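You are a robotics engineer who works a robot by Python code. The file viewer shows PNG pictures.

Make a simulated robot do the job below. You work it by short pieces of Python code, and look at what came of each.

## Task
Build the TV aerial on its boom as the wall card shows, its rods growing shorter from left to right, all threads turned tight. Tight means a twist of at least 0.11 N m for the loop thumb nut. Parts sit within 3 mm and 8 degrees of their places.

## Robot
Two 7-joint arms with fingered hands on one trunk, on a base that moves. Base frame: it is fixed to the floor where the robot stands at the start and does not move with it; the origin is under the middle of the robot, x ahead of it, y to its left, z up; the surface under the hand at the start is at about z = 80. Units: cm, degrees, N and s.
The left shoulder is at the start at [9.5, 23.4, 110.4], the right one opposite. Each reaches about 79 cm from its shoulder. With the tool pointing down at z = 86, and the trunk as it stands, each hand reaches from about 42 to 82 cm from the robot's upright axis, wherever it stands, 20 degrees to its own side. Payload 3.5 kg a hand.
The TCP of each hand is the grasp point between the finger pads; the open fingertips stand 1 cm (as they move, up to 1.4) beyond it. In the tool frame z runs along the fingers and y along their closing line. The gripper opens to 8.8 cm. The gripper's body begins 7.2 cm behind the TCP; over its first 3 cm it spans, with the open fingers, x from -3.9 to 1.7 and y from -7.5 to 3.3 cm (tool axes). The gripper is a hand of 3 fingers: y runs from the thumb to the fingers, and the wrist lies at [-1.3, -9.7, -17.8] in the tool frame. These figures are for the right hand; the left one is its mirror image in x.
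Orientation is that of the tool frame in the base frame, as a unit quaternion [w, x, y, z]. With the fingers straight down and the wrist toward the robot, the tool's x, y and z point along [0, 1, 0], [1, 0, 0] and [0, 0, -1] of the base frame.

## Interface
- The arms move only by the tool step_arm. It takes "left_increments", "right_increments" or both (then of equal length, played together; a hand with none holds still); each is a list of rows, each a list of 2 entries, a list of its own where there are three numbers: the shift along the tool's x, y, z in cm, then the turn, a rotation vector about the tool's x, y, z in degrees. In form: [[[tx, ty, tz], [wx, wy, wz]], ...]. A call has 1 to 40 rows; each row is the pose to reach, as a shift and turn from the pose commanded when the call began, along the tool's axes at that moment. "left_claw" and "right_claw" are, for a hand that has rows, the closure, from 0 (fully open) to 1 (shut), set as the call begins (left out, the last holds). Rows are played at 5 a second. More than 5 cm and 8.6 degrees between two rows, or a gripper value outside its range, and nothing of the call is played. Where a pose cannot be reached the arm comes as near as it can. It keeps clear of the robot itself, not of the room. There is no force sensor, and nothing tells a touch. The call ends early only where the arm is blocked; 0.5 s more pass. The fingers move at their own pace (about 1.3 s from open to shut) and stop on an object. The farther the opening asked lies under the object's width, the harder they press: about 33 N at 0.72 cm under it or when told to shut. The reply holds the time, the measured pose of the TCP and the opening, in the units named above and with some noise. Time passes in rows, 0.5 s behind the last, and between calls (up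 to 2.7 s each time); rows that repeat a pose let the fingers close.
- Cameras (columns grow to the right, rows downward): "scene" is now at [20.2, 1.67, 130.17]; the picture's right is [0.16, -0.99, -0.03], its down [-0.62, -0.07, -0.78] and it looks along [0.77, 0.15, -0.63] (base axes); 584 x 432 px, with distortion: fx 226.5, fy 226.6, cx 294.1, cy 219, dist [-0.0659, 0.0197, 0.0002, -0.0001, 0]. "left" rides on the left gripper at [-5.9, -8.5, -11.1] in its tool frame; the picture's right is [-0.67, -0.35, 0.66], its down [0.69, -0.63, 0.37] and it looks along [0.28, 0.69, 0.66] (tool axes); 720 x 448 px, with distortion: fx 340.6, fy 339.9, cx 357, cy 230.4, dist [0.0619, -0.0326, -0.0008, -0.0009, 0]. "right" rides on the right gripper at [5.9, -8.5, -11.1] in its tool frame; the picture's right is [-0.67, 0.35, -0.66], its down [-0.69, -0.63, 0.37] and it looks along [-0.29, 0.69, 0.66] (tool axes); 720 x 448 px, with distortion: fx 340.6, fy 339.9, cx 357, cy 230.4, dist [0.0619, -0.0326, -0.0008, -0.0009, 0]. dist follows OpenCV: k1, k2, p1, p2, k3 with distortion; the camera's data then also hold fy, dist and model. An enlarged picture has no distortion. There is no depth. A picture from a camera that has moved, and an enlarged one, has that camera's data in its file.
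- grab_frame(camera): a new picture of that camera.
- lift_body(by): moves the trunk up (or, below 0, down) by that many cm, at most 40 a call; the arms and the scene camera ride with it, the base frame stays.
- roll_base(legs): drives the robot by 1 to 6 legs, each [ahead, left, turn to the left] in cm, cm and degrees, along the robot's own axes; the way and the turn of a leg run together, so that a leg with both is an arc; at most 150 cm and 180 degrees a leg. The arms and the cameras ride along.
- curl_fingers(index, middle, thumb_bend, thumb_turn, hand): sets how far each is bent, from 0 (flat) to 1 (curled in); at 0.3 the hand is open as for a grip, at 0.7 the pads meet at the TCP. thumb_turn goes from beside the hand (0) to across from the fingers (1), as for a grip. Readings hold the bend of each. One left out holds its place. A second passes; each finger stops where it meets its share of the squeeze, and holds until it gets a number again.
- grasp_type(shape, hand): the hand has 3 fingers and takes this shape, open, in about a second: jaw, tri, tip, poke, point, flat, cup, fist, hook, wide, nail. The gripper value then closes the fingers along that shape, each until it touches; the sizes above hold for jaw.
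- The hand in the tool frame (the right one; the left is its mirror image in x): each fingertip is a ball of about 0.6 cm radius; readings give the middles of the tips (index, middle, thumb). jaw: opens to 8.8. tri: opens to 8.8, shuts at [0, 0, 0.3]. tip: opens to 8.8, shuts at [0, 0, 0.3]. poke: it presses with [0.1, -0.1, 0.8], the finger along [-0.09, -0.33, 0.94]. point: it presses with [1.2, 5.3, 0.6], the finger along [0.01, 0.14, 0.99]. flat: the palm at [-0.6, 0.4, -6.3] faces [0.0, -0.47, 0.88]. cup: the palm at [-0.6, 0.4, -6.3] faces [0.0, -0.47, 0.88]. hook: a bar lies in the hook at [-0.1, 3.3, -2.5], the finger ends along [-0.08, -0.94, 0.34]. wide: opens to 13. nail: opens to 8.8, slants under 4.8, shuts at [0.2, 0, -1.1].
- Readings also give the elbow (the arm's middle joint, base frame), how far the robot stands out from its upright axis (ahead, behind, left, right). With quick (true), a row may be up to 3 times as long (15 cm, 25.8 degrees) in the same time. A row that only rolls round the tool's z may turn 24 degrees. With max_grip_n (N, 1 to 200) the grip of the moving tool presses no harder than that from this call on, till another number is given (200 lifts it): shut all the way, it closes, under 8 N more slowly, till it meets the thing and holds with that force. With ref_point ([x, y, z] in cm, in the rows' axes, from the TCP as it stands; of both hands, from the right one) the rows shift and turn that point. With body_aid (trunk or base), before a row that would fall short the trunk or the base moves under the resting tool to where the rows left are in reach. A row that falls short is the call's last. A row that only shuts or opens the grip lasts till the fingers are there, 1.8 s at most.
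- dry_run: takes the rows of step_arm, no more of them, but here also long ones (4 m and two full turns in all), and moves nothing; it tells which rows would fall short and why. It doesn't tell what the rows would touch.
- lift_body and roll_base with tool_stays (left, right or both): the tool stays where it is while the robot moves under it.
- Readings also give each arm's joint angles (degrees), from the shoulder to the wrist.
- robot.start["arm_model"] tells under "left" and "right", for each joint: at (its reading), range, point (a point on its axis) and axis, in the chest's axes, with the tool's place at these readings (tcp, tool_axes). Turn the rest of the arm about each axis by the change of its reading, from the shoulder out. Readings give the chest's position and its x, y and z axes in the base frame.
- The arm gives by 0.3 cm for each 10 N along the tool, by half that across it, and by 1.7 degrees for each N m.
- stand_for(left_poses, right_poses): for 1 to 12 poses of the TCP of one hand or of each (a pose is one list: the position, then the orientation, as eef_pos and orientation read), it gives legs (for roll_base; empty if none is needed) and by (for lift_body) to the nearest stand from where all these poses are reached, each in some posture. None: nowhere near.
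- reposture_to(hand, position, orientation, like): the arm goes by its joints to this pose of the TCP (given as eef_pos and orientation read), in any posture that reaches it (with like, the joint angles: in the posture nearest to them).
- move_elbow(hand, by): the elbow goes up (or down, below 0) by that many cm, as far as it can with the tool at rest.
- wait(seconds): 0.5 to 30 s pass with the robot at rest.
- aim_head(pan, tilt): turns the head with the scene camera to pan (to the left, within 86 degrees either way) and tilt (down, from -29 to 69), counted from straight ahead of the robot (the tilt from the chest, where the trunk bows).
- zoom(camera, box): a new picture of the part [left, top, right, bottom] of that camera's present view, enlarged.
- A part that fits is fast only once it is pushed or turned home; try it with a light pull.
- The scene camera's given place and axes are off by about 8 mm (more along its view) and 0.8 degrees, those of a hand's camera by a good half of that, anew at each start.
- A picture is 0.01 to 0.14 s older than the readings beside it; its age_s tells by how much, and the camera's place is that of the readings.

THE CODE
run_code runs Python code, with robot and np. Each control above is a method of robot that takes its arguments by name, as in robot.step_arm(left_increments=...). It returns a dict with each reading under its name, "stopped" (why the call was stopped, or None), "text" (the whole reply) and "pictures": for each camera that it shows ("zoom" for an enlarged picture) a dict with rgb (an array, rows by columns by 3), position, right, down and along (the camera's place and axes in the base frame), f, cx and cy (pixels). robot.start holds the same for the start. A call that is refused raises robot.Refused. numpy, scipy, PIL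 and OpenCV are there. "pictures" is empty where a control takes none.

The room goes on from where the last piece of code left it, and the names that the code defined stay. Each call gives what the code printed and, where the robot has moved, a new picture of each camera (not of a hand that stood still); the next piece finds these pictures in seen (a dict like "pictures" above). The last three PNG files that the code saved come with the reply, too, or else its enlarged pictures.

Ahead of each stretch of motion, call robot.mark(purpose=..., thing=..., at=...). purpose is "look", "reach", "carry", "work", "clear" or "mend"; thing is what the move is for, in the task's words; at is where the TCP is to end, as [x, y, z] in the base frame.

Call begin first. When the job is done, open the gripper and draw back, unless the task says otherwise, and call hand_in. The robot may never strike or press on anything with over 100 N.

Request:
begin()

```text
The code runs in /workdir/runs/start0.
time_s: 0.0
left_eef_pos: [49.09, 27.03, 114.85]
left_orientation: [-0.001, 0.707, 0.708, 0.0]
left_gripper_width: 8.75
left_shape: jaw
left_bend: [0.3, 0.3, 0.3, 0.97]
left_fingertips: [[-0.51, 4.86, 0.17], [0.87, 5.02, 0.32], [-0.09, -5.02, 0.1]]
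left_joint angles: [95.6, 85.7, -41.1, 112.5, 126.2, -116.2, 89.3]
left_elbow: [24.31, 48.8, 118.91]
right_eef_pos: [53.03, -21.93, 113.48]
right_orientation: [0.001, 0.707, 0.707, -0.001]
right_gripper_width: 8.75
right_shape: jaw
right_bend: [0.3, 0.3, 0.3, 0.97]
right_fingertips: [[0.5, 4.89, 0.24], [-0.95, 5.02, 0.27], [0.03, -4.93, 0.03]]
right_joint angles: [114.2, 79.4, -67.7, 108.1, -125.4, 102.5, -155.7]
right_elbow: [26.75, -45.25, 122.72]
trunk travel left (down, up): [-17.5, 28.0]
robot x, y, heading: [0.11, 0.1, 0.1]
stands out: [59.4, 23.0, 55.4, 51.7]
chest position: [3.63, -0.03, 109.43]
chest axes: [[0.9781, 0.0, -0.2083], [0.0, 1.0, -0.0002], [0.2083, 0.0002, 0.9781]]
head pan, tilt: [9.4, 26.9]
at 0 s; pictures: scene, right, left
```

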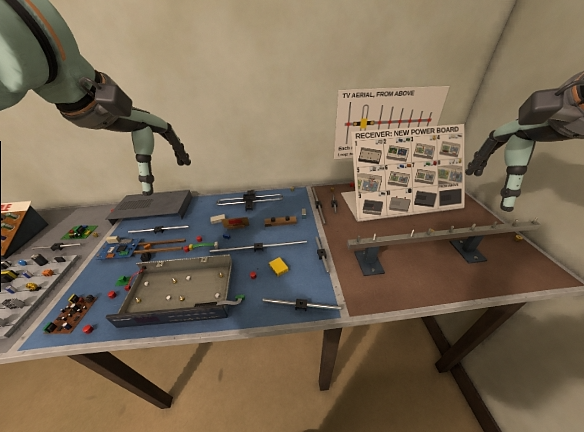

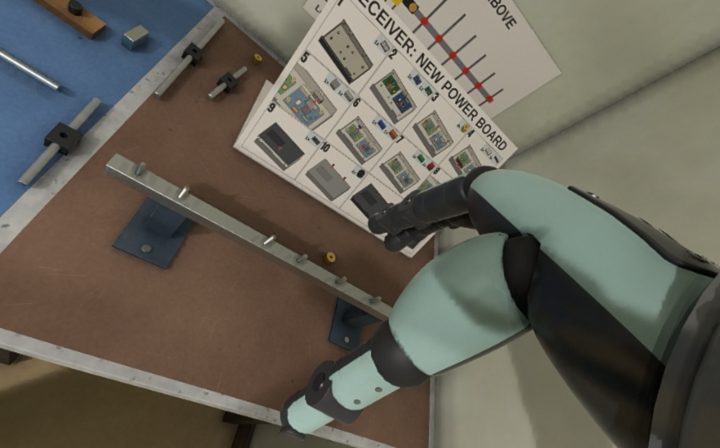

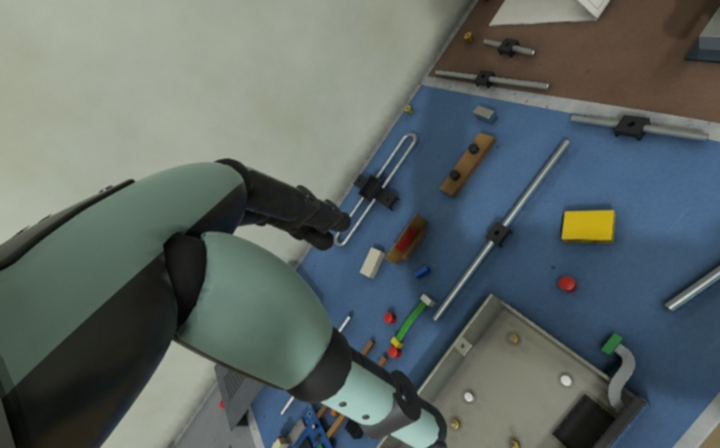

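```python
import os
from PIL import Image
print(os.getcwd())
print(robot.start.keys())
for k,v in robot.start['pictures'].items():
    print(k,{a:(b if a!='rgb' else b.shape) for a,b in v.items()})
print(robot.start['arm_model'])
def save(p,name):
    Image.fromarray(np.asarray(p['rgb']).astype(np.uint8)).save(name)
r=robot.zoom(camera='scene',box=[325,75,475,185]); save(r['pictures']['zoom'],'z1.png')
print({a:(b if a!='rgb' else b.shape) for a,b in r['pictures']['zoom'].items()})
r=robot.zoom(camera='right',box=[360,0,580,140]); save(r['pictures']['zoom'],'z2.png')
r=robot.zoom(camera='scene',box=[335,190,565,300]); save(r['pictures']['zoom'],'z3.png')
```

```text
/workdir/runs/start0
dict_keys(['stopped', 'text', 'time_s', 'left_eef_pos', 'left_orientation', 'left_gripper_width', 'left_shape', 'left_bend', 'left_fingertips', 'left_joint angles', 'left_elbow', 'right_eef_pos', 'right_orientation', 'right_gripper_width', 'right_shape', 'right_bend', 'right_fingertips', 'right_joint angles', 'right_elbow', 'trunk travel left (down, up)', 'robot x, y, heading', 'stands out', 'chest position', 'chest axes', 'head pan, tilt', 'pictures', 'arm_model'])
scene {'position': array([ 20.2 ,   1.67, 130.17]), 'right': array([ 0.1593, -0.9866, -0.0337]), 'down': array([-0.6221, -0.0738, -0.7794]), 'along': array([ 0.7665,  0.1452, -0.6256]), 'f': 226.5, 'cx': 294.1, 'cy': 219.0, 'fy': 226.6, 'dist': array([-0.0659,  0.0197,  0.0002, -0.0001,  0.    ]), 'model': 'radial', 'age_s': 0.048, 'rgb': (432, 584, 3)}
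right {'position': array([ 44.61, -15.92, 124.32]), 'right': array([ 0.3474, -0.6691,  0.657 ]), 'down': array([-0.63  , -0.6855, -0.365 ]), 'along': array([ 0.6946, -0.2871, -0.6596]), 'f': 340.6, 'cx': 357.0, 'cy': 230.4, 'fy': 339.9, 'dist': array([ 0.0619, -0.0326, -0.0008, -0.0009,  0.    ]), 'model': 'radial', 'age_s': 0.035, 'rgb': (448, 720, 3)}
left {'position': array([ 40.62,  21.24, 126.06]), 'right': array([-0.3494, -0.6691, -0.6559]), 'down': array([-0.6297,  0.6861, -0.3644]), 'along': array([ 0.6939,  0.2856, -0.6611]), 'f': 340.6, 'cx': 357.0, 'cy': 230.4, 'fy': 339.9, 'dist': array([ 0.0619, -0.0326, -0.0008, -0.0009,  0.    ]), 'model': 'radial', 'age_s': 0.035, 'rgb': (448, 720, 3)}
{'left': {'at': [95.59, 85.67, -41.12, 112.45, 126.18, -116.18, 89.35], 'range': [[-66.0, 170.0], [-23.0, 147.0], [-147.0, 147.0], [2.0, 144.0], [-164.0, 164.0], [-164.0, 164.0], [-172.0, 172.0]], 'point': [[3.6, 17.28, 0.06], [5.57, 23.37, 2.16], [8.86, 31.31, 4.97], [18.07, 48.46, 13.54], [22.86, 43.25, 20.01], [29.74, 28.29, 30.35], [33.9, 28.29, 26.75]], 'axis': [[0.0011, -0.9553, -0.2957], [-0.1007, -0.2943, 0.9504], [-0.3639, -0.8782, -0.3105], [0.7638, -0.0905, -0.639], [-0.3537, 0.7695, -0.5318], [-0.9447, -0.0107, -0.3277], [-0.7564, -0.0005, 0.6542]], 'slides': [False, False, False, False, False, False, False], 'tcp': [42.95, 27.03, 15.0], 'tool_axes': [[-0.0009, 1.0, -0.0003], [0.9776, 0.0009, 0.2104], [0.2104, -0.0001, -0.9776]]}, 'right': {'at': [114.19, 79.39, -67.72, 108.06, -125.36, 102.47, -155.72], 'range': [[-66.0, 170.0], [-23.0, 147.0], [-147.0, 147.0], [2.0, 144.0], [-164.0, 164.0], [-164.0, 164.0], [-172.0, 172.0]], 'point': [[3.6, -17.32, 0.06], [5.4, -23.23, 2.75], [9.23, -30.36, 6.77], [19.87, -45.21, 17.67], [25.49, -39.26, 22.67], [33.83, -23.17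, 29.7], [37.99, -23.17, 26.11]], 'axis': [[-0.001, -0.9554, 0.2953], [0.4128, -0.2694, -0.8701], [0.4238, -0.7887, 0.4453], [-0.6877, 0.0397, 0.7249], [0.4291, 0.8277, 0.3617], [0.1456, 0.7894, -0.5964], [0.7566, 0.0001, -0.6539]], 'slides': [False, False, False, False, False, False, False], 'tcp': [47.04, -21.9, 14.36], 'tool_axes': [[0.0, 1.0, 0.0001], [0.9775, 0.0, 0.2108], [0.2108, 0.0001, -0.9775]]}}
{'position': array([ 20.2 ,   1.67, 130.17]), 'right': array([ 0.1593, -0.9866, -0.0337]), 'down': array([-0.6221, -0.0738, -0.7794]), 'along': array([ 0.7665,  0.1452, -0.6256]), 'f': 828.9, 'cx': -113.4, 'cy': 558.0, 'age_s': 0.048, 'rgb': (436, 584, 3)}
at 0 s; pictures: z1.png, z2.png, z3.png
```

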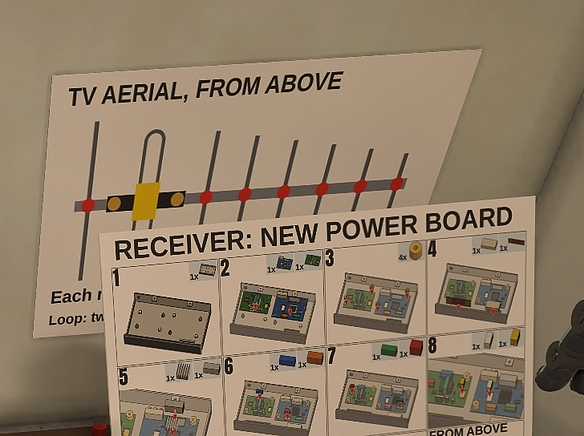

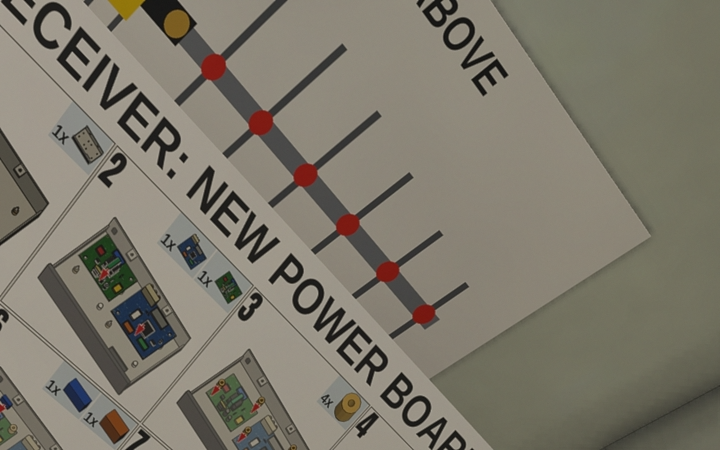

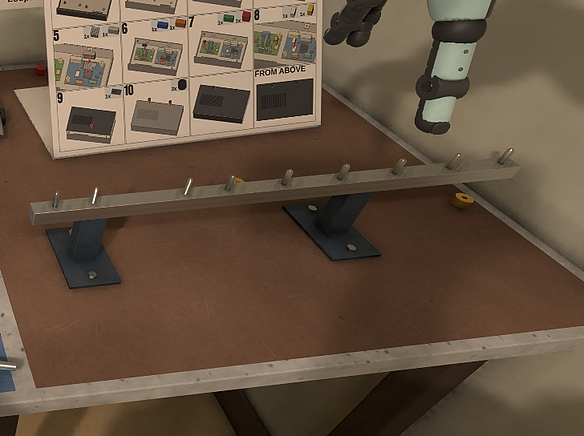

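```python
def Z(cam,box,name):
    r=robot.zoom(camera=cam,box=box); p=r['pictures']['zoom']; save(p,name); return p
Z('scene',[190,175,345,290],'z1.png')
Z('scene',[80,180,235,295],'z2.png')
Z('scene',[215,245,365,345],'z3.png')
```

```text
at 0 s; pictures: z1.png, z2.png, z3.png
```

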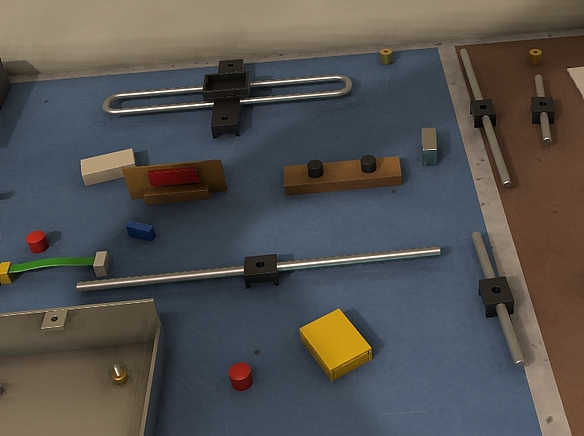

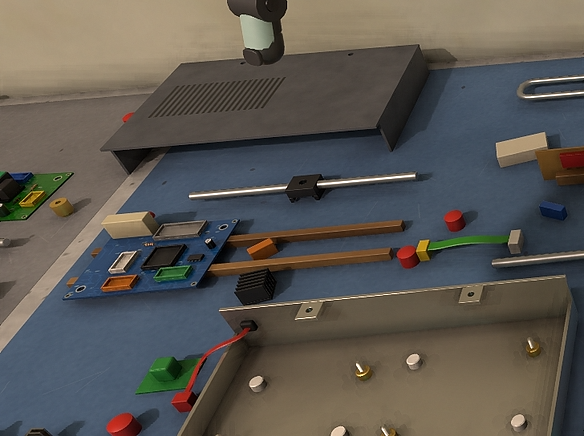

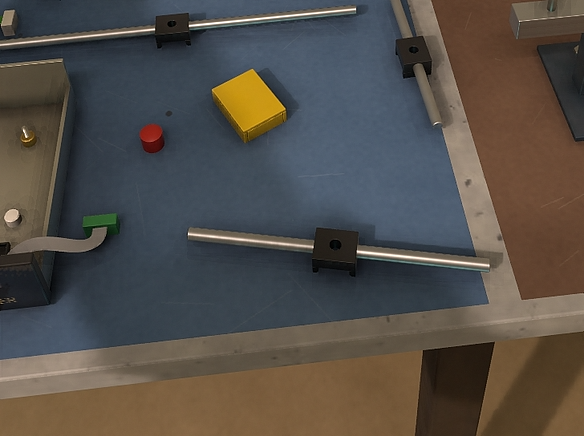

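```python
Z('left',[400,0,640,150],'z1.png')
Z('left',[300,110,540,260],'z2.png')
Z('left',[320,200,640,400],'z3.png')
```

```text
at 0 s; pictures: z1.png, z2.png, z3.png
```

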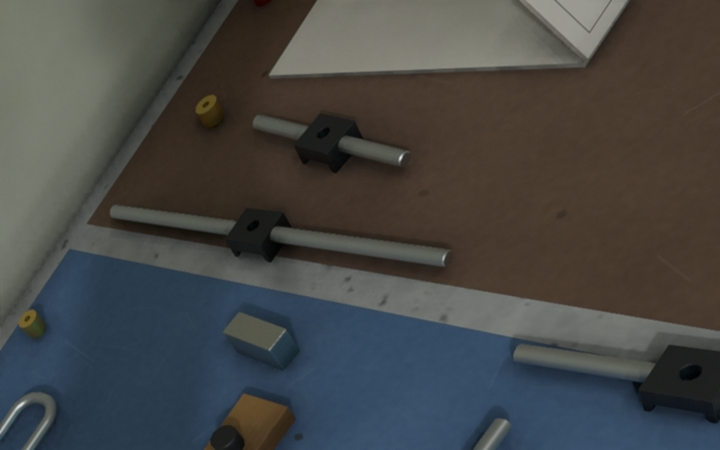

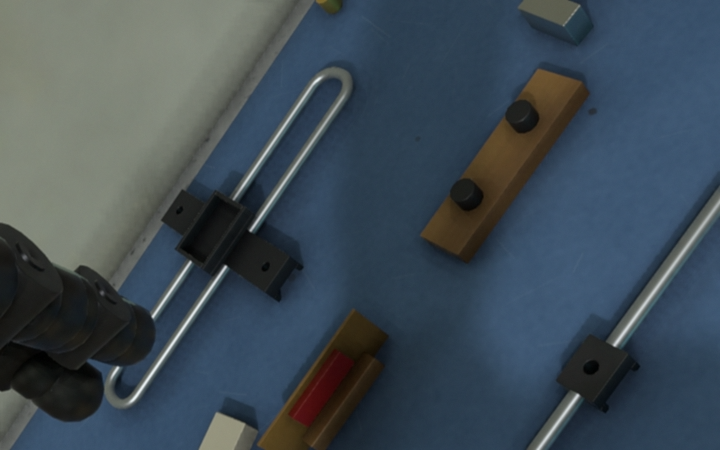

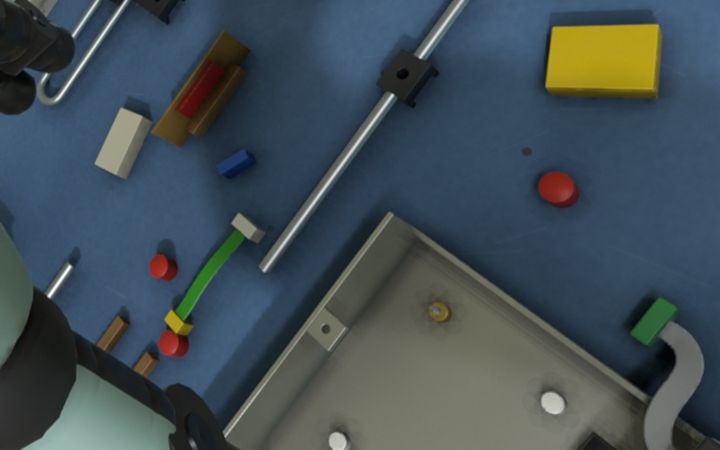

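```python
Z('scene',[0,190,140,295],'z1.png')
Z('scene',[0,260,140,365],'z2.png')
Z('scene',[295,175,395,250],'z3.png')
```

```text
at 0 s; pictures: z1.png, z2.png, z3.png
```

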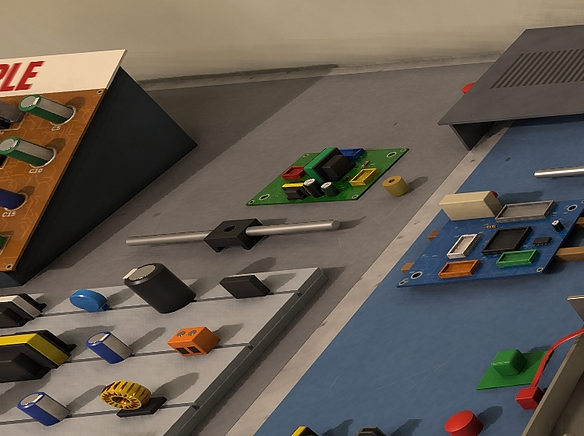

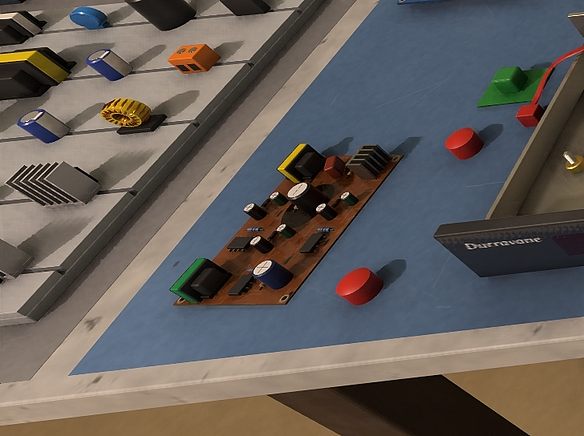

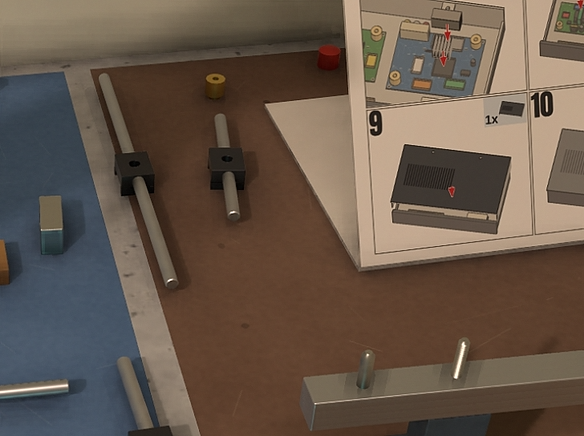

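```python
Z('right',[90,130,290,255],'z1.png')
Z('right',[240,210,420,322],'z2.png')
Z('right',[150,0,350,125],'z3.png')
```

```text
at 0 s; pictures: z1.png, z2.png, z3.png
```

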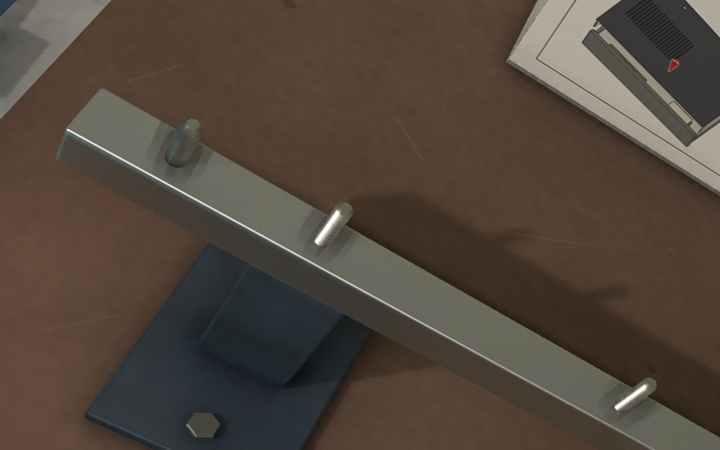

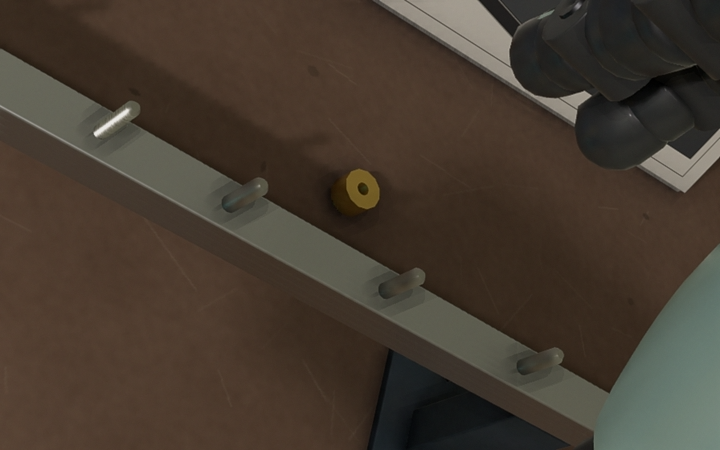

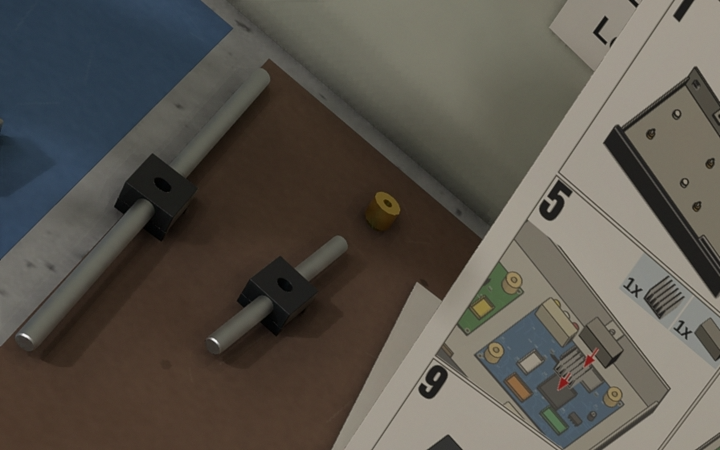

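```python
import time, cv2
from scipy.spatial.transform import Rotation as Rot
from scipy.optimize import least_squares
np.set_printoptions(precision=2,suppress=True,linewidth=150)
def Kof(p): return np.array([[p['f'],0,p['cx']],[0,p.get('fy',p['f']),p['cy']],[0,0,1.]])
def Rof(p): return np.array([p['right'],p['down'],p['along']]).T
def ray(p,uv):
    d=p.get('dist',None)
    n=cv2.undistortPointsIter(np.array([[uv]],float),Kof(p),None if d is None else np.array(d,float),None,None,(3,50,1e-9))[0,0] if d is not None else np.array([(uv[0]-p['cx'])/p['f'],(uv[1]-p['cy'])/p['f']])
    v=Rof(p)@np.array([n[0],n[1],1.]); return np.array(p['position'],float),v/np.linalg.norm(v)
def onz(p,uv,z):
    o,v=ray(p,uv); return o+v*(z-o[2])/v[2]
def proj(p,X):
    X=np.atleast_2d(np.array(X,float)); c=(X-p['position'])@Rof(p)
    d=p.get('dist',None)
    uv=cv2.projectPoints(c,np.zeros(3),np.zeros(3),Kof(p),np.zeros(5) if d is None else np.array(d,float))[0][:,0]
    return uv if len(uv)>1 else uv[0]
def tri(obs):
    A=np.zeros((3,3));b=np.zeros(3);rs=[]
    for p,uv in obs:
        o,v=ray(p,uv);M=np.eye(3)-np.outer(v,v);A+=M;b+=M@o;rs.append((o,M))
    X=np.linalg.solve(A,b); return X,[round(float(np.linalg.norm(M@(X-o))),2) for o,M in rs]
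S0=robot.start['pictures']['scene'];L0=robot.start['pictures']['left'];R0=robot.start['pictures']['right']
for n,uv in dict(capA=(253,274),capB=(199,238),capC=(187,248),capD=(112,294),capE=(86,328),capF=(351,185),capG=(113,210),
  rod1=(259,246),rodb=(301,304),rodc=(322,254),rodd=(319,206),rode=(334,204),rodf=(160,229),rodg=(56,246),loop=(250,198),lid=(278,265),nutw=(519,236),
  ).items(): print(n,onz(S0,uv,81.5))
for n,uv in dict(fl=(0,362),fr=(584,292),bl=(100,200),br=(470,180),f=(340,320)).items(): print(n,onz(S0,uv,80))
print(tri([(S0,(358,241)),(R0,(139,169))]))
print(tri([(S0,(332,190)),(R0,(258,58)),(L0,(469,37))]))
print(tri([(S0,(322,254)),(R0,(63,136)),(L0,(630,124))]))
```

```text
capA [55.4  20.14 81.5 ]
capB [66.62 41.76 81.5 ]
capC [61.93 43.39 81.5 ]
capD [43.72 54.85 81.5 ]
capE [34.86 54.01 81.5 ]
capF [105.07  -7.09  81.5 ]
capG [77.02 84.85 81.5 ]
rod1 [65.73 21.43 81.5 ]
rodb [48.5   6.26 81.5 ]
rodc [64.94  2.44 81.5 ]
rodd [88.45  5.07 81.5 ]
rode [90.37 -0.35 81.5 ]
rodf [69.01 57.82 81.5 ]
rodg [56.53 88.87 81.5 ]
loop [90.83 32.37 81.5 ]
lid [59.32 14.15 81.5 ]
nutw [ 79.78 -58.36  81.5 ]
fl [26.51 67.64 80.  ]
fr [ 61.49 -63.42  80.  ]
bl [84.78 99.9  80.  ]
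br [118.49 -60.52  80.  ]
f [46.57 -2.97 80.  ]
(array([66.15, -6.78, 86.99]), [0.32, 0.32])
(array([104.05,   0.25,  80.14]), [0.92, 0.56, 0.43])
(array([67.09,  2.23, 79.91]), [0.56, 0.38, 0.34])
at 0 s; pictures: none, as the robot has not moved
```

```python
th=np.radians(15); U=np.array([np.cos(th),np.sin(th),0]); V=np.array([-np.sin(th),np.cos(th),0])
def T(X): X=np.array(X); return np.array([X@U,X@V,X[2]])
def onplane(p,uv,n,d):
    o,v=ray(p,uv); return o+v*(d-o@n)/(v@n)
for uv in [(200,195),(305,187),(340,183),(470,178)]: print('back',T(onz(S0,uv,80)))
for uv in [(0,362),(340,320),(584,290)]: print('front',T(onz(S0,uv,80)))
for uv in [(475,195),(584,285)]: print('right',T(onz(S0,uv,80)))
print('standcard bottom',T(onz(S0,(358,222),80)),T(onz(S0,(464,208),80)))
print(tri([(S0,(464,124)),(R0,(519,149))]), T(tri([(S0,(464,124)),(R0,(519,149))])[0]))
print(T(tri([(S0,(449,86)),(R0,(560,72))])[0]),tri([(S0,(449,86)),(R0,(560,72))]))
for uv in [(337,90),(449,86),(334,159),(338,148),(338,155)]: print('wallcard',T(onplane(S0,uv,U,103)))
print('cam',T(S0['position']))
big=Image.fromarray(S0['rgb']).resize((584*2,432*2),Image.LANCZOS);big.save('z1.png')
```

```text
back [104.25  29.66  80.  ]
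back [103.48 -15.14  80.  ]
back [104.49 -30.75  80.  ]
back [100.47 -90.42  80.  ]
front [43.12 58.47 80.  ]
front [ 44.21 -14.93  80.  ]
front [ 43.47 -77.8   80.  ]
right [ 87.29 -82.47  80.  ]
right [ 44.73 -79.4   80.  ]
standcard bottom [ 77.53 -29.96  80.  ] [ 79.77 -71.91  80.  ]
(array([114.48, -46.45, 105.42]), [0.47, 0.47]) [ 98.56 -74.5  105.42]
[104.75 -68.12 117.08] (array([118.81, -38.69, 117.08]), [0.32, 0.32])
wallcard [103.   -26.1  116.94]
wallcard [103.   -66.64 117.06]
wallcard [103.   -26.81  92.13]
wallcard [103.   -28.07  96.59]
wallcard [103.   -28.31  93.71]
cam [ 19.94  -3.62 130.17]
at 0 s; pictures: z1.png
```

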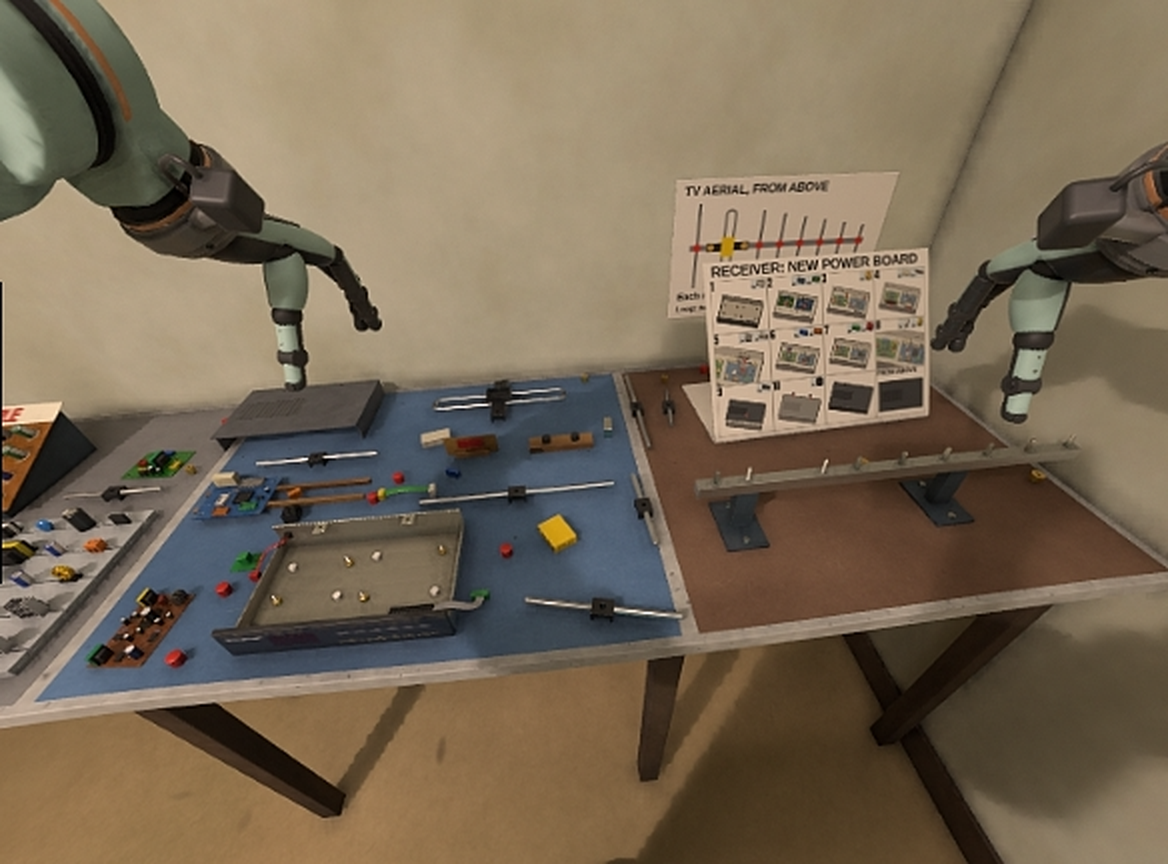

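```python
robot.mark(purpose='look',thing='parts of the TV aerial',at=[49.1,27.0,114.9])
r=robot.aim_head(pan=55,tilt=32); print(r['text'])
S1=robot.grab_frame(camera='scene')['pictures']['scene']
Image.fromarray(S1['rgb']).resize((584*2,432*2),Image.LANCZOS).save('z1.png')
```

```text
time_s: 1.5
left_eef_pos: [49.06, 27.03, 114.85]
left_orientation: [-0.001, 0.707, 0.707, 0.0]
left_gripper_width: 8.75
left_shape: jaw
left_bend: [0.3, 0.3, 0.3, 0.97]
left_fingertips: [[-0.51, 4.86, 0.17], [0.87, 5.02, 0.32], [-0.09, -5.02, 0.1]]
left_joint angles: [95.6, 85.7, -41.1, 112.5, 126.3, -116.2, 89.4]
left_elbow: [24.17, 48.47, 119.08]
right_eef_pos: [53.04, -21.9, 113.48]
right_orientation: [0.001, 0.707, 0.707, -0.001]
right_gripper_width: 8.75
right_shape: jaw
right_bend: [0.3, 0.3, 0.3, 0.97]
right_fingertips: [[0.5, 4.89, 0.24], [-0.95, 5.02, 0.27], [0.03, -4.93, 0.03]]
right_joint angles: [114.2, 79.3, -67.8, 108.0, -125.4, 102.5, -155.8]
right_elbow: [26.75, -45.25, 122.72]
trunk travel left (down, up): [-17.5, 28.0]
robot x, y, heading: [0.11, 0.1, 0.1]
stands out: [59.4, 23.0, 55.4, 51.7]
chest position: [3.63, -0.02, 109.43]
chest axes: [[0.9781, -0.0001, -0.2083], [0.0, 1.0, -0.0002], [0.2083, 0.0002, 0.9781]]
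head pan, tilt: [55.0, 32.0]
at 2 s; pictures: scene, z1.png
```

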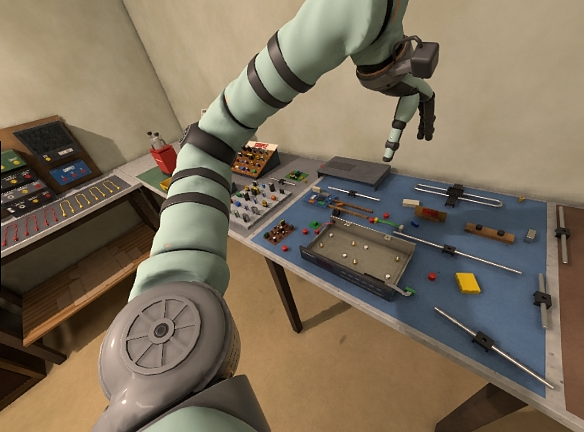

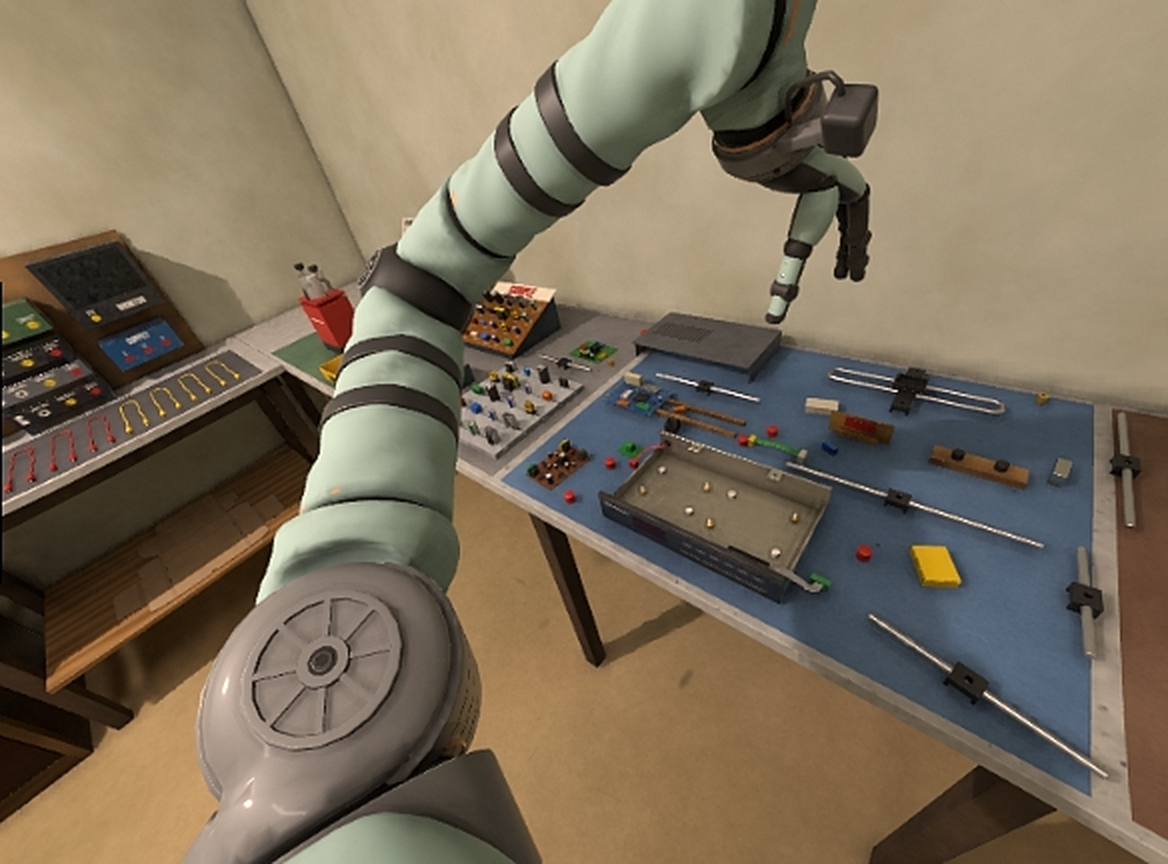

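```python
lib = r'''
import numpy as np, cv2, pickle
from PIL import Image, ImageDraw
from scipy.spatial.transform import Rotation as Rot
from scipy.optimize import least_squares
def q2R(q): return Rot.from_quat([q[1],q[2],q[3],q[0]]).as_matrix()
def R2q(R):
    q=Rot.from_matrix(R).as_quat(); return [float(q[3]),float(q[0]),float(q[1]),float(q[2])]
def rv(v): return Rot.from_rotvec(np.radians(v)).as_matrix()
def lg(R): return np.degrees(Rot.from_matrix(R).as_rotvec())
def Rz(a): return rv([0,0,a])
RD=np.array([[0,1,0],[1,0,0],[0,0,-1.]])
'''
exec(lib)
AM=robot.start['arm_model']
def fk(h,q,full=False):
    m=AM[h]; R=np.eye(3); t=np.zeros(3); pts=[];axs=[]
    for i in range(7):
        a=np.array(m['axis'][i]);a=a/np.linalg.norm(a);p=np.array(m['point'][i])
        pts.append(R@p+t);axs.append(R@a)
        Ri=cv2.Rodrigues(a*np.radians(q[i]-m['at'][i]))[0]
        t=R@(p-Ri@p)+t; R=R@Ri
    P=R@np.array(m['tcp'])+t; Rt=R@np.array(m['tool_axes']).T
    return (P,Rt,np.array(pts),np.array(axs)) if full else (P,Rt)
st=robot.start
C=np.array(st['chest axes']).T; cp=np.array(st['chest position'])
for h in ['left','right']:
    P,Rt,pts,axs=fk(h,st[h+'_joint angles'],True)
    print(h,C@P+cp,st[h+'_eef_pos']); print((pts@C.T+cp)); print('in tool',(pts-P)@Rt); print(axs@Rt)
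for uv in [(517,0),(492,90),(470,165)]: print('corner',T(onplane(S0,uv,U,105)))
print('cardTL',T(onplane(S0,(351,132),U,97.5)))
```

```text
left [ 48.74  27.01 115.16] [49.09, 27.03, 114.85]
[[  7.16  17.25 108.74]
 [  9.53  23.34 110.38]
 [ 13.33  31.28 112.44]
 [ 24.11  48.44 118.91]
 [ 30.14  43.23 124.24]
 [ 39.01  28.26 132.92]
 [ 42.33  28.26 128.54]]
in tool [[ -9.77 -41.59   6.31]
 [ -3.68 -39.22   4.68]
 [  4.27 -35.42   2.63]
 [ 21.43 -24.62  -3.79]
 [ 16.22 -18.58  -9.11]
 [  1.27  -9.68 -17.79]
 [  1.26  -6.37 -13.39]]
[[-0.96 -0.06  0.29]
 [-0.29  0.1  -0.95]
 [-0.88 -0.42  0.23]
 [-0.09  0.61  0.79]
 [ 0.77 -0.46  0.45]
 [-0.01 -0.99  0.12]
 [-0.   -0.6  -0.8 ]]
right [ 52.62 -21.92 113.7 ] [53.03, -21.93, 113.48]
[[  7.16 -17.35 108.74]
 [  9.48 -23.26 111.  ]
 [ 14.07 -30.39 114.14]
 [ 26.74 -45.24 122.59]
 [ 33.27 -39.28 126.31]
 [ 42.88 -23.19 131.45]
 [ 46.21 -23.19 127.07]]
in tool [[  4.57 -45.47   4.81]
 [ -1.34 -43.14   2.56]
 [ -8.47 -38.55  -0.56]
 [-23.32 -25.85  -8.97]
 [-17.37 -19.3  -12.67]
 [ -1.27  -9.68 -17.78]
 [ -1.27  -6.37 -13.39]]
[[-0.96  0.06 -0.29]
 [-0.27  0.22  0.94]
 [-0.79  0.51 -0.35]
 [ 0.04 -0.52 -0.85]
 [ 0.83  0.5  -0.26]
 [ 0.79  0.02  0.61]
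 [ 0.    0.6   0.8 ]]
corner [105.   -80.65 138.92]
corner [105.   -86.34 114.98]
corner [105.   -91.95  84.14]
cardTL [ 97.5  -30.65 104.35]
at 2 s; pictures: none, as the robot has not moved
```

```python
last=r
def pose(h,r=None):
    r=r or last
    return np.array(r[h+'_eef_pos'],float),q2R(r[h+'_orientation'])
def rows_from(P0,R0,wps):
    return [[[float(x) for x in R0.T@(P-P0)],[float(x) for x in lg(R0.T@R)]] for P,R in wps]
P0,R0_=pose('right')
t0=time.time()
wps=[(np.array([60,-15,90.]),Rz(a)@RD) for a in [0,20,40,60,80,100,120,140,160,179]]
d=robot.dry_run(right_increments=rows_from(P0,R0_,wps)); print(d.keys()); print(d['text'])
wps=[(np.array([60,-15,90.]),Rz(-a)@RD) for a in [0,20,40,60,80,100,120,140,160,179]]
d=robot.dry_run(right_increments=rows_from(P0,R0_,wps)); print(d['text'])
print(time.time()-t0)
for X in [(100,-34,81),(96,8,82),(62,-72,87),(62,-77,81)]:
    P=X[0]*U+X[1]*V+np.array([0,0,X[2]])
    s=robot.stand_for(left_poses=[[*map(float,P),*R2q(Rz(15-60)@RD)]]); print(X,s['text'])
```

```text
dict_keys(['stopped', 'text', 'right hand would fall short', 'right fingertips at the last pose, as now bent (base frame)', 'pictures'])
right hand would fall short: row 4, 5, 6, 7, 8, 9, 10 (row 4: joint 7 at its end (1 is at the shoulder); short by 0.0 cm and 20.0 degrees; the last pose is in reach with the trunk moved by -5.0 cm; with body_aid the robot looks for a place from which the rows are in reach)
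right fingertips at the last pose, as now bent (base frame): [[54.9, -15.3, 89.9], [54.8, -13.9, 89.8], [64.8, -15.0, 90.0]]
right hand would fall short: row 9, 10 (row 9: joint 3 at its end (1 is at the shoulder); short by 0.2 cm and 17.0 degrees; the last pose is in reach with the trunk moved by -5.0 cm; with body_aid the robot looks for a place from which the rows are in reach)
right fingertips at the last pose, as now bent (base frame): [[54.9, -15.5, 89.9], [54.8, -14.1, 89.8], [64.8, -14.8, 90.0]]
2.106438636779785
(100, -34, 81) legs: [[37.5, -22.5, 0.0], [0.0, 0.0, -30.0]]
by: 0.0
(96, 8, 82) legs: [[22.5, 15.0, 0.0]]
by: -10.0
(62, -72, 87) legs: [[30.0, -37.5, 0.0]]
by: 0.0
(62, -77, 81) legs: [[30.0, -37.5, 0.0]]
by: -10.0
at 2 s; pictures: scene
```

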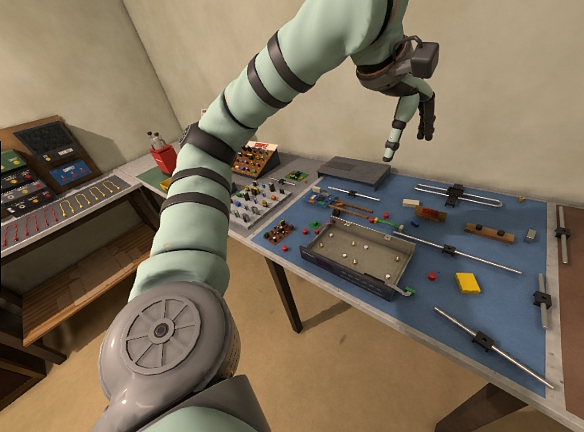

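```python
LIM={h:np.array(AM[h]['range']) for h in AM}
def ik(h,P,R,q0,it=60,margin=3,qref=None,wn=0.0):
    # P,R in chest frame
    q=np.array(q0,float); lo=LIM[h][:,0]+margin; hi=LIM[h][:,1]-margin
    for k in range(it):
        p,Rt,pts,axs=fk(h,q,True)
        e=np.r_[P-p,20*cv2.Rodrigues(R@Rt.T)[0][:,0]]
        if np.linalg.norm(e)<0.02 and (wn==0 or k>12): break
        J=np.vstack([np.cross(axs,p-pts).T,20*axs.T])
        free=np.ones(7,bool)
        n=np.linalg.norm(e); e2=e*min(1,10/max(n,1e-9))
        for _ in range(3):
            Jf=J*free
            Ji=Jf.T@np.linalg.inv(Jf@Jf.T+0.5*np.eye(6))
            dq=Ji@e2
            if wn and qref is not None and k<it-8:
                z=np.radians(qref-q)*wn*free; dq=dq+z-Ji@(Jf@z)
            qn=q+np.degrees(dq)
            bad=((qn<lo)&(q<=lo+1e-6))|((qn>hi)&(q>=hi-1e-6))
            if not bad.any(): break
            free&=~bad
        q=np.clip(qn,lo,hi)
    p,Rt=fk(h,q)
    return q,np.linalg.norm(P-p),np.linalg.norm(lg(R@Rt.T))
def ikb(h,P,R,q0,r=None,**k):
    r=r or last; C=np.array(r['chest axes']).T; cp=np.array(r['chest position'])
    return ik(h,C.T@(np.array(P,float)-cp),C.T@R,q0,**k)
def fkb(h,q,r=None):
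    r=r or last; C=np.array(r['chest axes']).T; cp=np.array(r['chest position'])
    p,Rt,pts,axs=fk(h,q,True); return C@p+cp,C@Rt,pts@C.T+cp
for h,P in [('right',[60,-15,88]),('left',[60,15,88]),('left',[55,-10,88])]:
  for sg in [1,-1]:
    q=np.array(last[h+'_joint angles'])
    P0,_=pose(h)
    for s in np.linspace(0,1,6): q,a,b=ikb(h,P0+(P-P0)*s,RD,q)
    for ang in range(0,240,10):
        q,a,b=ikb(h,P,Rz(sg*ang)@RD,q)
        if ang%30==0 or a+b>1: print(h,P,sg*ang,q.round(0),round(a,1),round(b,1),fkb(h,q)[2][3].round(0))
        if a+b>1: break
```

```text
right [60, -15, 88] 0 [  89.   58.  -77.  101. -149.   79. -130.] 0.0 0.0 [ 35. -40. 110.]
right [60, -15, 88] 30 [  85.   62.  -74.   97. -125.   57. -163.] 0.0 0.0 [ 33. -42. 110.]
right [60, -15, 88] 50 [ 144.   56. -144.   97.  -66.   -2. -169.] 16.1 24.5 [ 30. -34. 131.]
right [60, -15, 88] 0 [  89.   58.  -77.  101. -149.   79. -130.] 0.0 0.0 [ 35. -40. 110.]
right [60, -15, 88] -30 [  94.   50.  -82.   96. -158.  103. -110.] 0.0 0.0 [ 37. -36. 111.]
right [60, -15, 88] -60 [  99.   40.  -86.   84. -158.  122.  -98.] 0.0 0.0 [ 39. -31. 112.]
right [60, -15, 88] -90 [ 101.   31.  -88.   65. -155.  137.  -90.] 0.0 0.0 [ 40. -26. 111.]
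right [60, -15, 88] -120 [ 102.   22.  -91.   40. -151.  150.  -86.] 0.0 0.0 [ 40. -21. 110.]
right [60, -15, 88] -150 [ 102.    5. -144.    5. -100.  161.  -90.] 3.1 3.9 [ 38. -15. 106.]
left [60, 15, 88] 0 [ 73.  51. -54. 101.  74. -94.  90.] 0.0 0.0 [ 34.  40. 103.]
left [60, 15, 88] 30 [  79.   45.  -59.   96.   82. -120.  132.] 0.0 0.0 [ 36.  36. 104.]
left [60, 15, 88] 60 [  92.   40.  -75.   84.  105. -132.  169.] 0.0 0.0 [ 39.  31. 109.]
left [60, 15, 88] 90 [ 124.   22. -134.   64.  147.  -97.  168.] 0.0 0.0 [ 38.  19. 120.]
left [60, 15, 88] 100 [ 125.   17. -144.   59.  161.  -97.  169.] 0.1 1.0 [ 38.  17. 120.]
left [60, 15, 88] 0 [ 73.  51. -54. 101.  74. -94.  90.] 0.0 0.0 [ 34.  40. 103.]
left [60, 15, 88] -30 [ 69.  55. -49.  97.  83. -75.  45.] 0.0 0.0 [ 33.  42. 103.]
left [60, 15, 88] -60 [ 69.  52. -46.  85. 107. -75.   0.] 0.0 0.0 [ 33.  41. 102.]
left [60, 15, 88] -90 [ 74.  45. -44.  67. 130. -95. -31.] 0.0 0.0 [ 35.  37. 103.]
left [60, 15, 88] -120 [  83.   35.  -47.   44.  146. -123.  -51.] 0.0 0.0 [ 38.  31. 105.]
left [60, 15, 88] -150 [  97.   16.   -4.    5.  113. -159.  -70.] 1.1 2.4 [ 40.  20. 110.]
left [55, -10, 88] 0 [  93.   16.  -70.   81.   77. -106.  117.] 0.0 0.0 [ 39.  19. 105.]
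left [55, -10, 88] 30 [  98.    6.  -72.   67.   91. -126.  151.] 0.0 0.0 [ 38.  14. 107.]
left [55, -10, 88] 60 [ 112.   -5.  -94.   40.  123. -123.  169.] 0.0 0.0 [ 35.   7. 111.]
left [55, -10, 88] 80 [ 113.  -20. -124.    5.  161. -129.  169.] 1.1 3.4 [ 31.   2. 107.]
left [55, -10, 88] 0 [  93.   16.  -70.   81.   77. -106.  117.] 0.0 0.0 [ 39.  19. 105.]
left [55, -10, 88] -30 [ 88.  22. -66.  86.  73. -84.  77.] 0.0 0.0 [ 39.  23. 104.]
left [55, -10, 88] -60 [ 86.  24. -62.  80.  87. -70.  31.] 0.0 0.0 [ 39.  25. 103.]
left [55, -10, 88] -90 [ 86.  19. -56.  65. 112. -78. -13.] 0.0 0.0 [ 39.  22. 103.]
left [55, -10, 88] -120 [  93.    7.  -51.   36.  132. -103.  -45.] 0.0 0.0 [ 38.  15. 105.]
left [55, -10, 88] -140 [ 103.   -7.  -37.    5.  130. -123.  -67.] 2.0 2.3 [ 35.   8. 109.]
at 2 s; pictures: none, as the robot has not moved
```

```python
def ZC(cam,uv,name=None,k=6):
    W,H=(584,432) if cam=='scene' else (720,448)
    w,h=W/k,H/k
    l=min(max(uv[0]-w/2,0),W-w); t=min(max(uv[1]-h/2,0),H-h)
    p=robot.zoom(camera=cam,box=[float(l),float(t),float(l+w),float(t+h)])['pictures']['zoom']
    if name: save(p,name)
    return p
za=ZC('right',(63,136),'z1.png'); zb=ZC('left',(630,126),'z2.png'); zc=ZC('left',(582,255),'z3.png',k=4)
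for z in (za,zb,zc): print(z['f'],z['cx'],z['cy'],z['rgb'].shape)
```

```text
2095.2 2115.6 789.4 (450, 720, 3)
2088.2 -1272.4 849.6 (450, 720, 3)
1379.4 -532.2 126.0 (450, 720, 3)
at 2 s; pictures: z1.png, z2.png, z3.png
```

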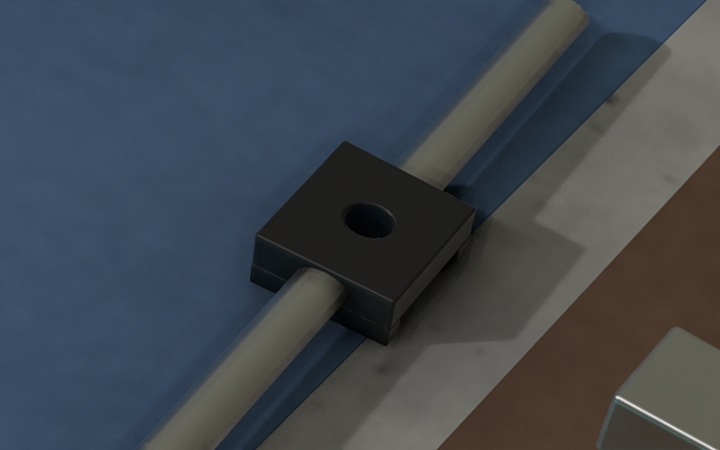

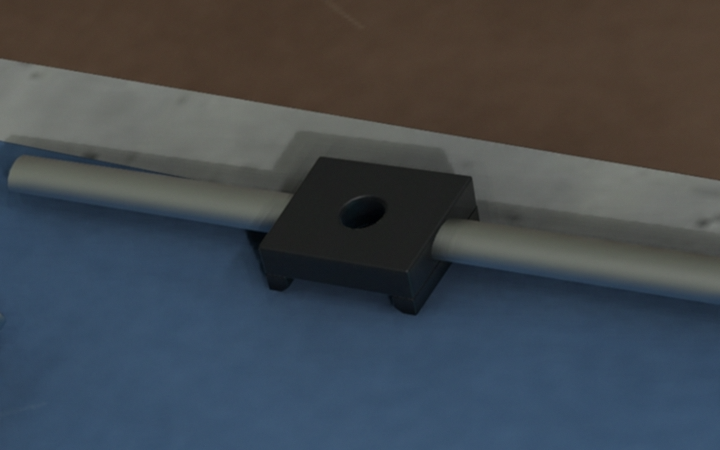

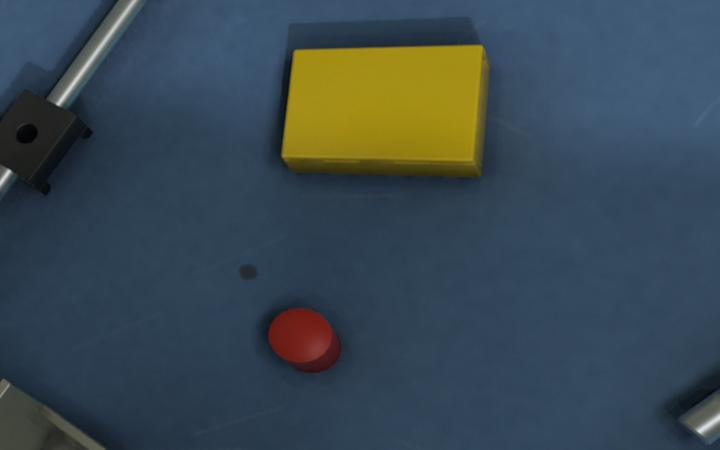

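```python
cs=[]
for a,b in [((345,141),(319,157)),((476,209),(472,176)),((394,302),(407,271)),((256,235),(260,249))]: pass
# right cam: far-left, far-right, near-right, near-left ; left cam mapping
prs=[((345,141),(260,249)),((476,209),(319,157)),((394,302),(472,176)),((256,235),(407,271))]
for a,b in prs:
    X,e=tri([(za,a),(zb,b)]); print(T(X),e); cs.append(X)
zt=np.mean([c[2] for c in cs])
for z,i in ((za,0),(zb,1)):
    c=[onz(z,p[i],zt) for p in prs]; print([round(np.linalg.norm(c[k]-c[k-1]),2) for k in range(4)])
def vheight(p,uvtop,uvbot,ztop):
    X=onz(p,uvtop,ztop)
    return least_squares(lambda h:proj(p,X-np.array([0,0,h[0]]))-uvbot,[1.]).x[0]
print('h',vheight(za,(394,302),(387,345),zt),vheight(za,(394,302),(390,328),zt),vheight(zb,(407,271),(415,314),zt))
print('hole',np.linalg.norm(onz(za,(343,216),zt)-onz(za,(396,224),zt)))
c=[onz(zc,p,zt) for p in [(293,50),(483,45),(474,160),(282,157)]];print('lid',[round(np.linalg.norm(c[k]-c[k-1]),2) for k in range(4)],vheight(zc,(474,160),(480,177),zt))
print('cap',np.linalg.norm(onz(zc,(269,333),zt-.5)-onz(zc,(333,338),zt-.5)),vheight(zc,(301,335),(310,346),zt-.5))
for n,(a,b) in dict(r1=((195,251),(308,242)),b=((263,299),(340,309)),c=((317,237),(329,273)),d=((312,188),(325,224)),e=((333,195),(335,213)),f=((129,232),(189,226)),g=((31,248),(81,244)),loop=((217,203),(284,197))).items():
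    A=onz(S0,a,81.2);B=onz(S0,b,81.2); print(n,round(np.linalg.norm(A-B),1),T((A+B)/2),np.degrees(np.arctan2(*(T(A-B)[[1,0]]))).round(1))
```

```text
[ 66.58 -14.19  80.52] [0.25, 0.25]
[ 66.7  -16.39  80.56] [0.24, 0.24]
[ 63.97 -16.53  80.6 ] [0.28, 0.28]
[ 63.88 -14.34  80.54] [0.25, 0.25]
[np.float64(2.69), np.float64(2.2), np.float64(2.67), np.float64(2.18)]
[np.float64(2.69), np.float64(2.23), np.float64(2.75), np.float64(2.2)]
h 1.5825269980321712 0.9468836672442232 1.6033400715329593
hole 0.7702429449738075
lid [np.float64(3.64), np.float64(4.94), np.float64(3.6), np.float64(4.9)] 1.3537938439027506
cap 1.6871512018115409 1.1756908815118217
r1 34.5 [69.39  5.98 81.2 ] 88.9
b 18.4 [48.65 -6.43 81.2 ] 74.8
c 14.2 [ 63.78 -14.7   81.2 ] 2.7
d 23.5 [ 88.47 -17.88  81.2 ] 1.3
e 11.7 [ 87.92 -23.91  81.2 ] -10.1
f 20.8 [82.05 38.63 81.2 ] 90.9
g 16.6 [77.97 71.57 81.2 ] 89.0
loop 26.3 [95.14  7.5  81.2 ] 90.3
at 2 s; pictures: none, as the robot has not moved
```

```python
Sz=dict(position=S0['position'],right=S0['right'],down=S0['down'],along=S0['along'])
Rb1=robot.zoom(camera='right',box=[90,130,290,255])['pictures']['zoom']
Rb2=robot.zoom(camera='right',box=[240,210,420,322])['pictures']['zoom']
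im=Image.fromarray(S0['rgb']).crop((335,195,575,275)).resize((1440,480),Image.BICUBIC); im.save('z1.png')
im=Image.fromarray(S0['rgb']).crop((424,0,584,300)).resize((480,900),Image.BICUBIC); im.save('z2.png')
for p,uv in [(Rb1,(190,124)),(Rb1,(346,207)),(Rb1,(651,383)),(Rb2,(260,186)),(Rb2,(418,275)),(Rb2,(556,355))]:
    print(T(onz(p,uv,87.5)))
for uv in [(436,240),(433,440)]: print('right edge',T(onz(R0,uv,79.3)))
```

```text
[ 62.91 -23.45  87.5 ]
[ 63.14 -28.22  87.5 ]
[ 63.16 -39.7   87.5 ]
[ 62.94 -44.86  87.5 ]
[ 63.02 -52.01  87.5 ]
[ 63.01 -59.16  87.5 ]
right edge [ 92.17 -82.69  79.3 ]
right edge [ 48.52 -83.21  79.3 ]
at 2 s; pictures: z1.png, z2.png
```

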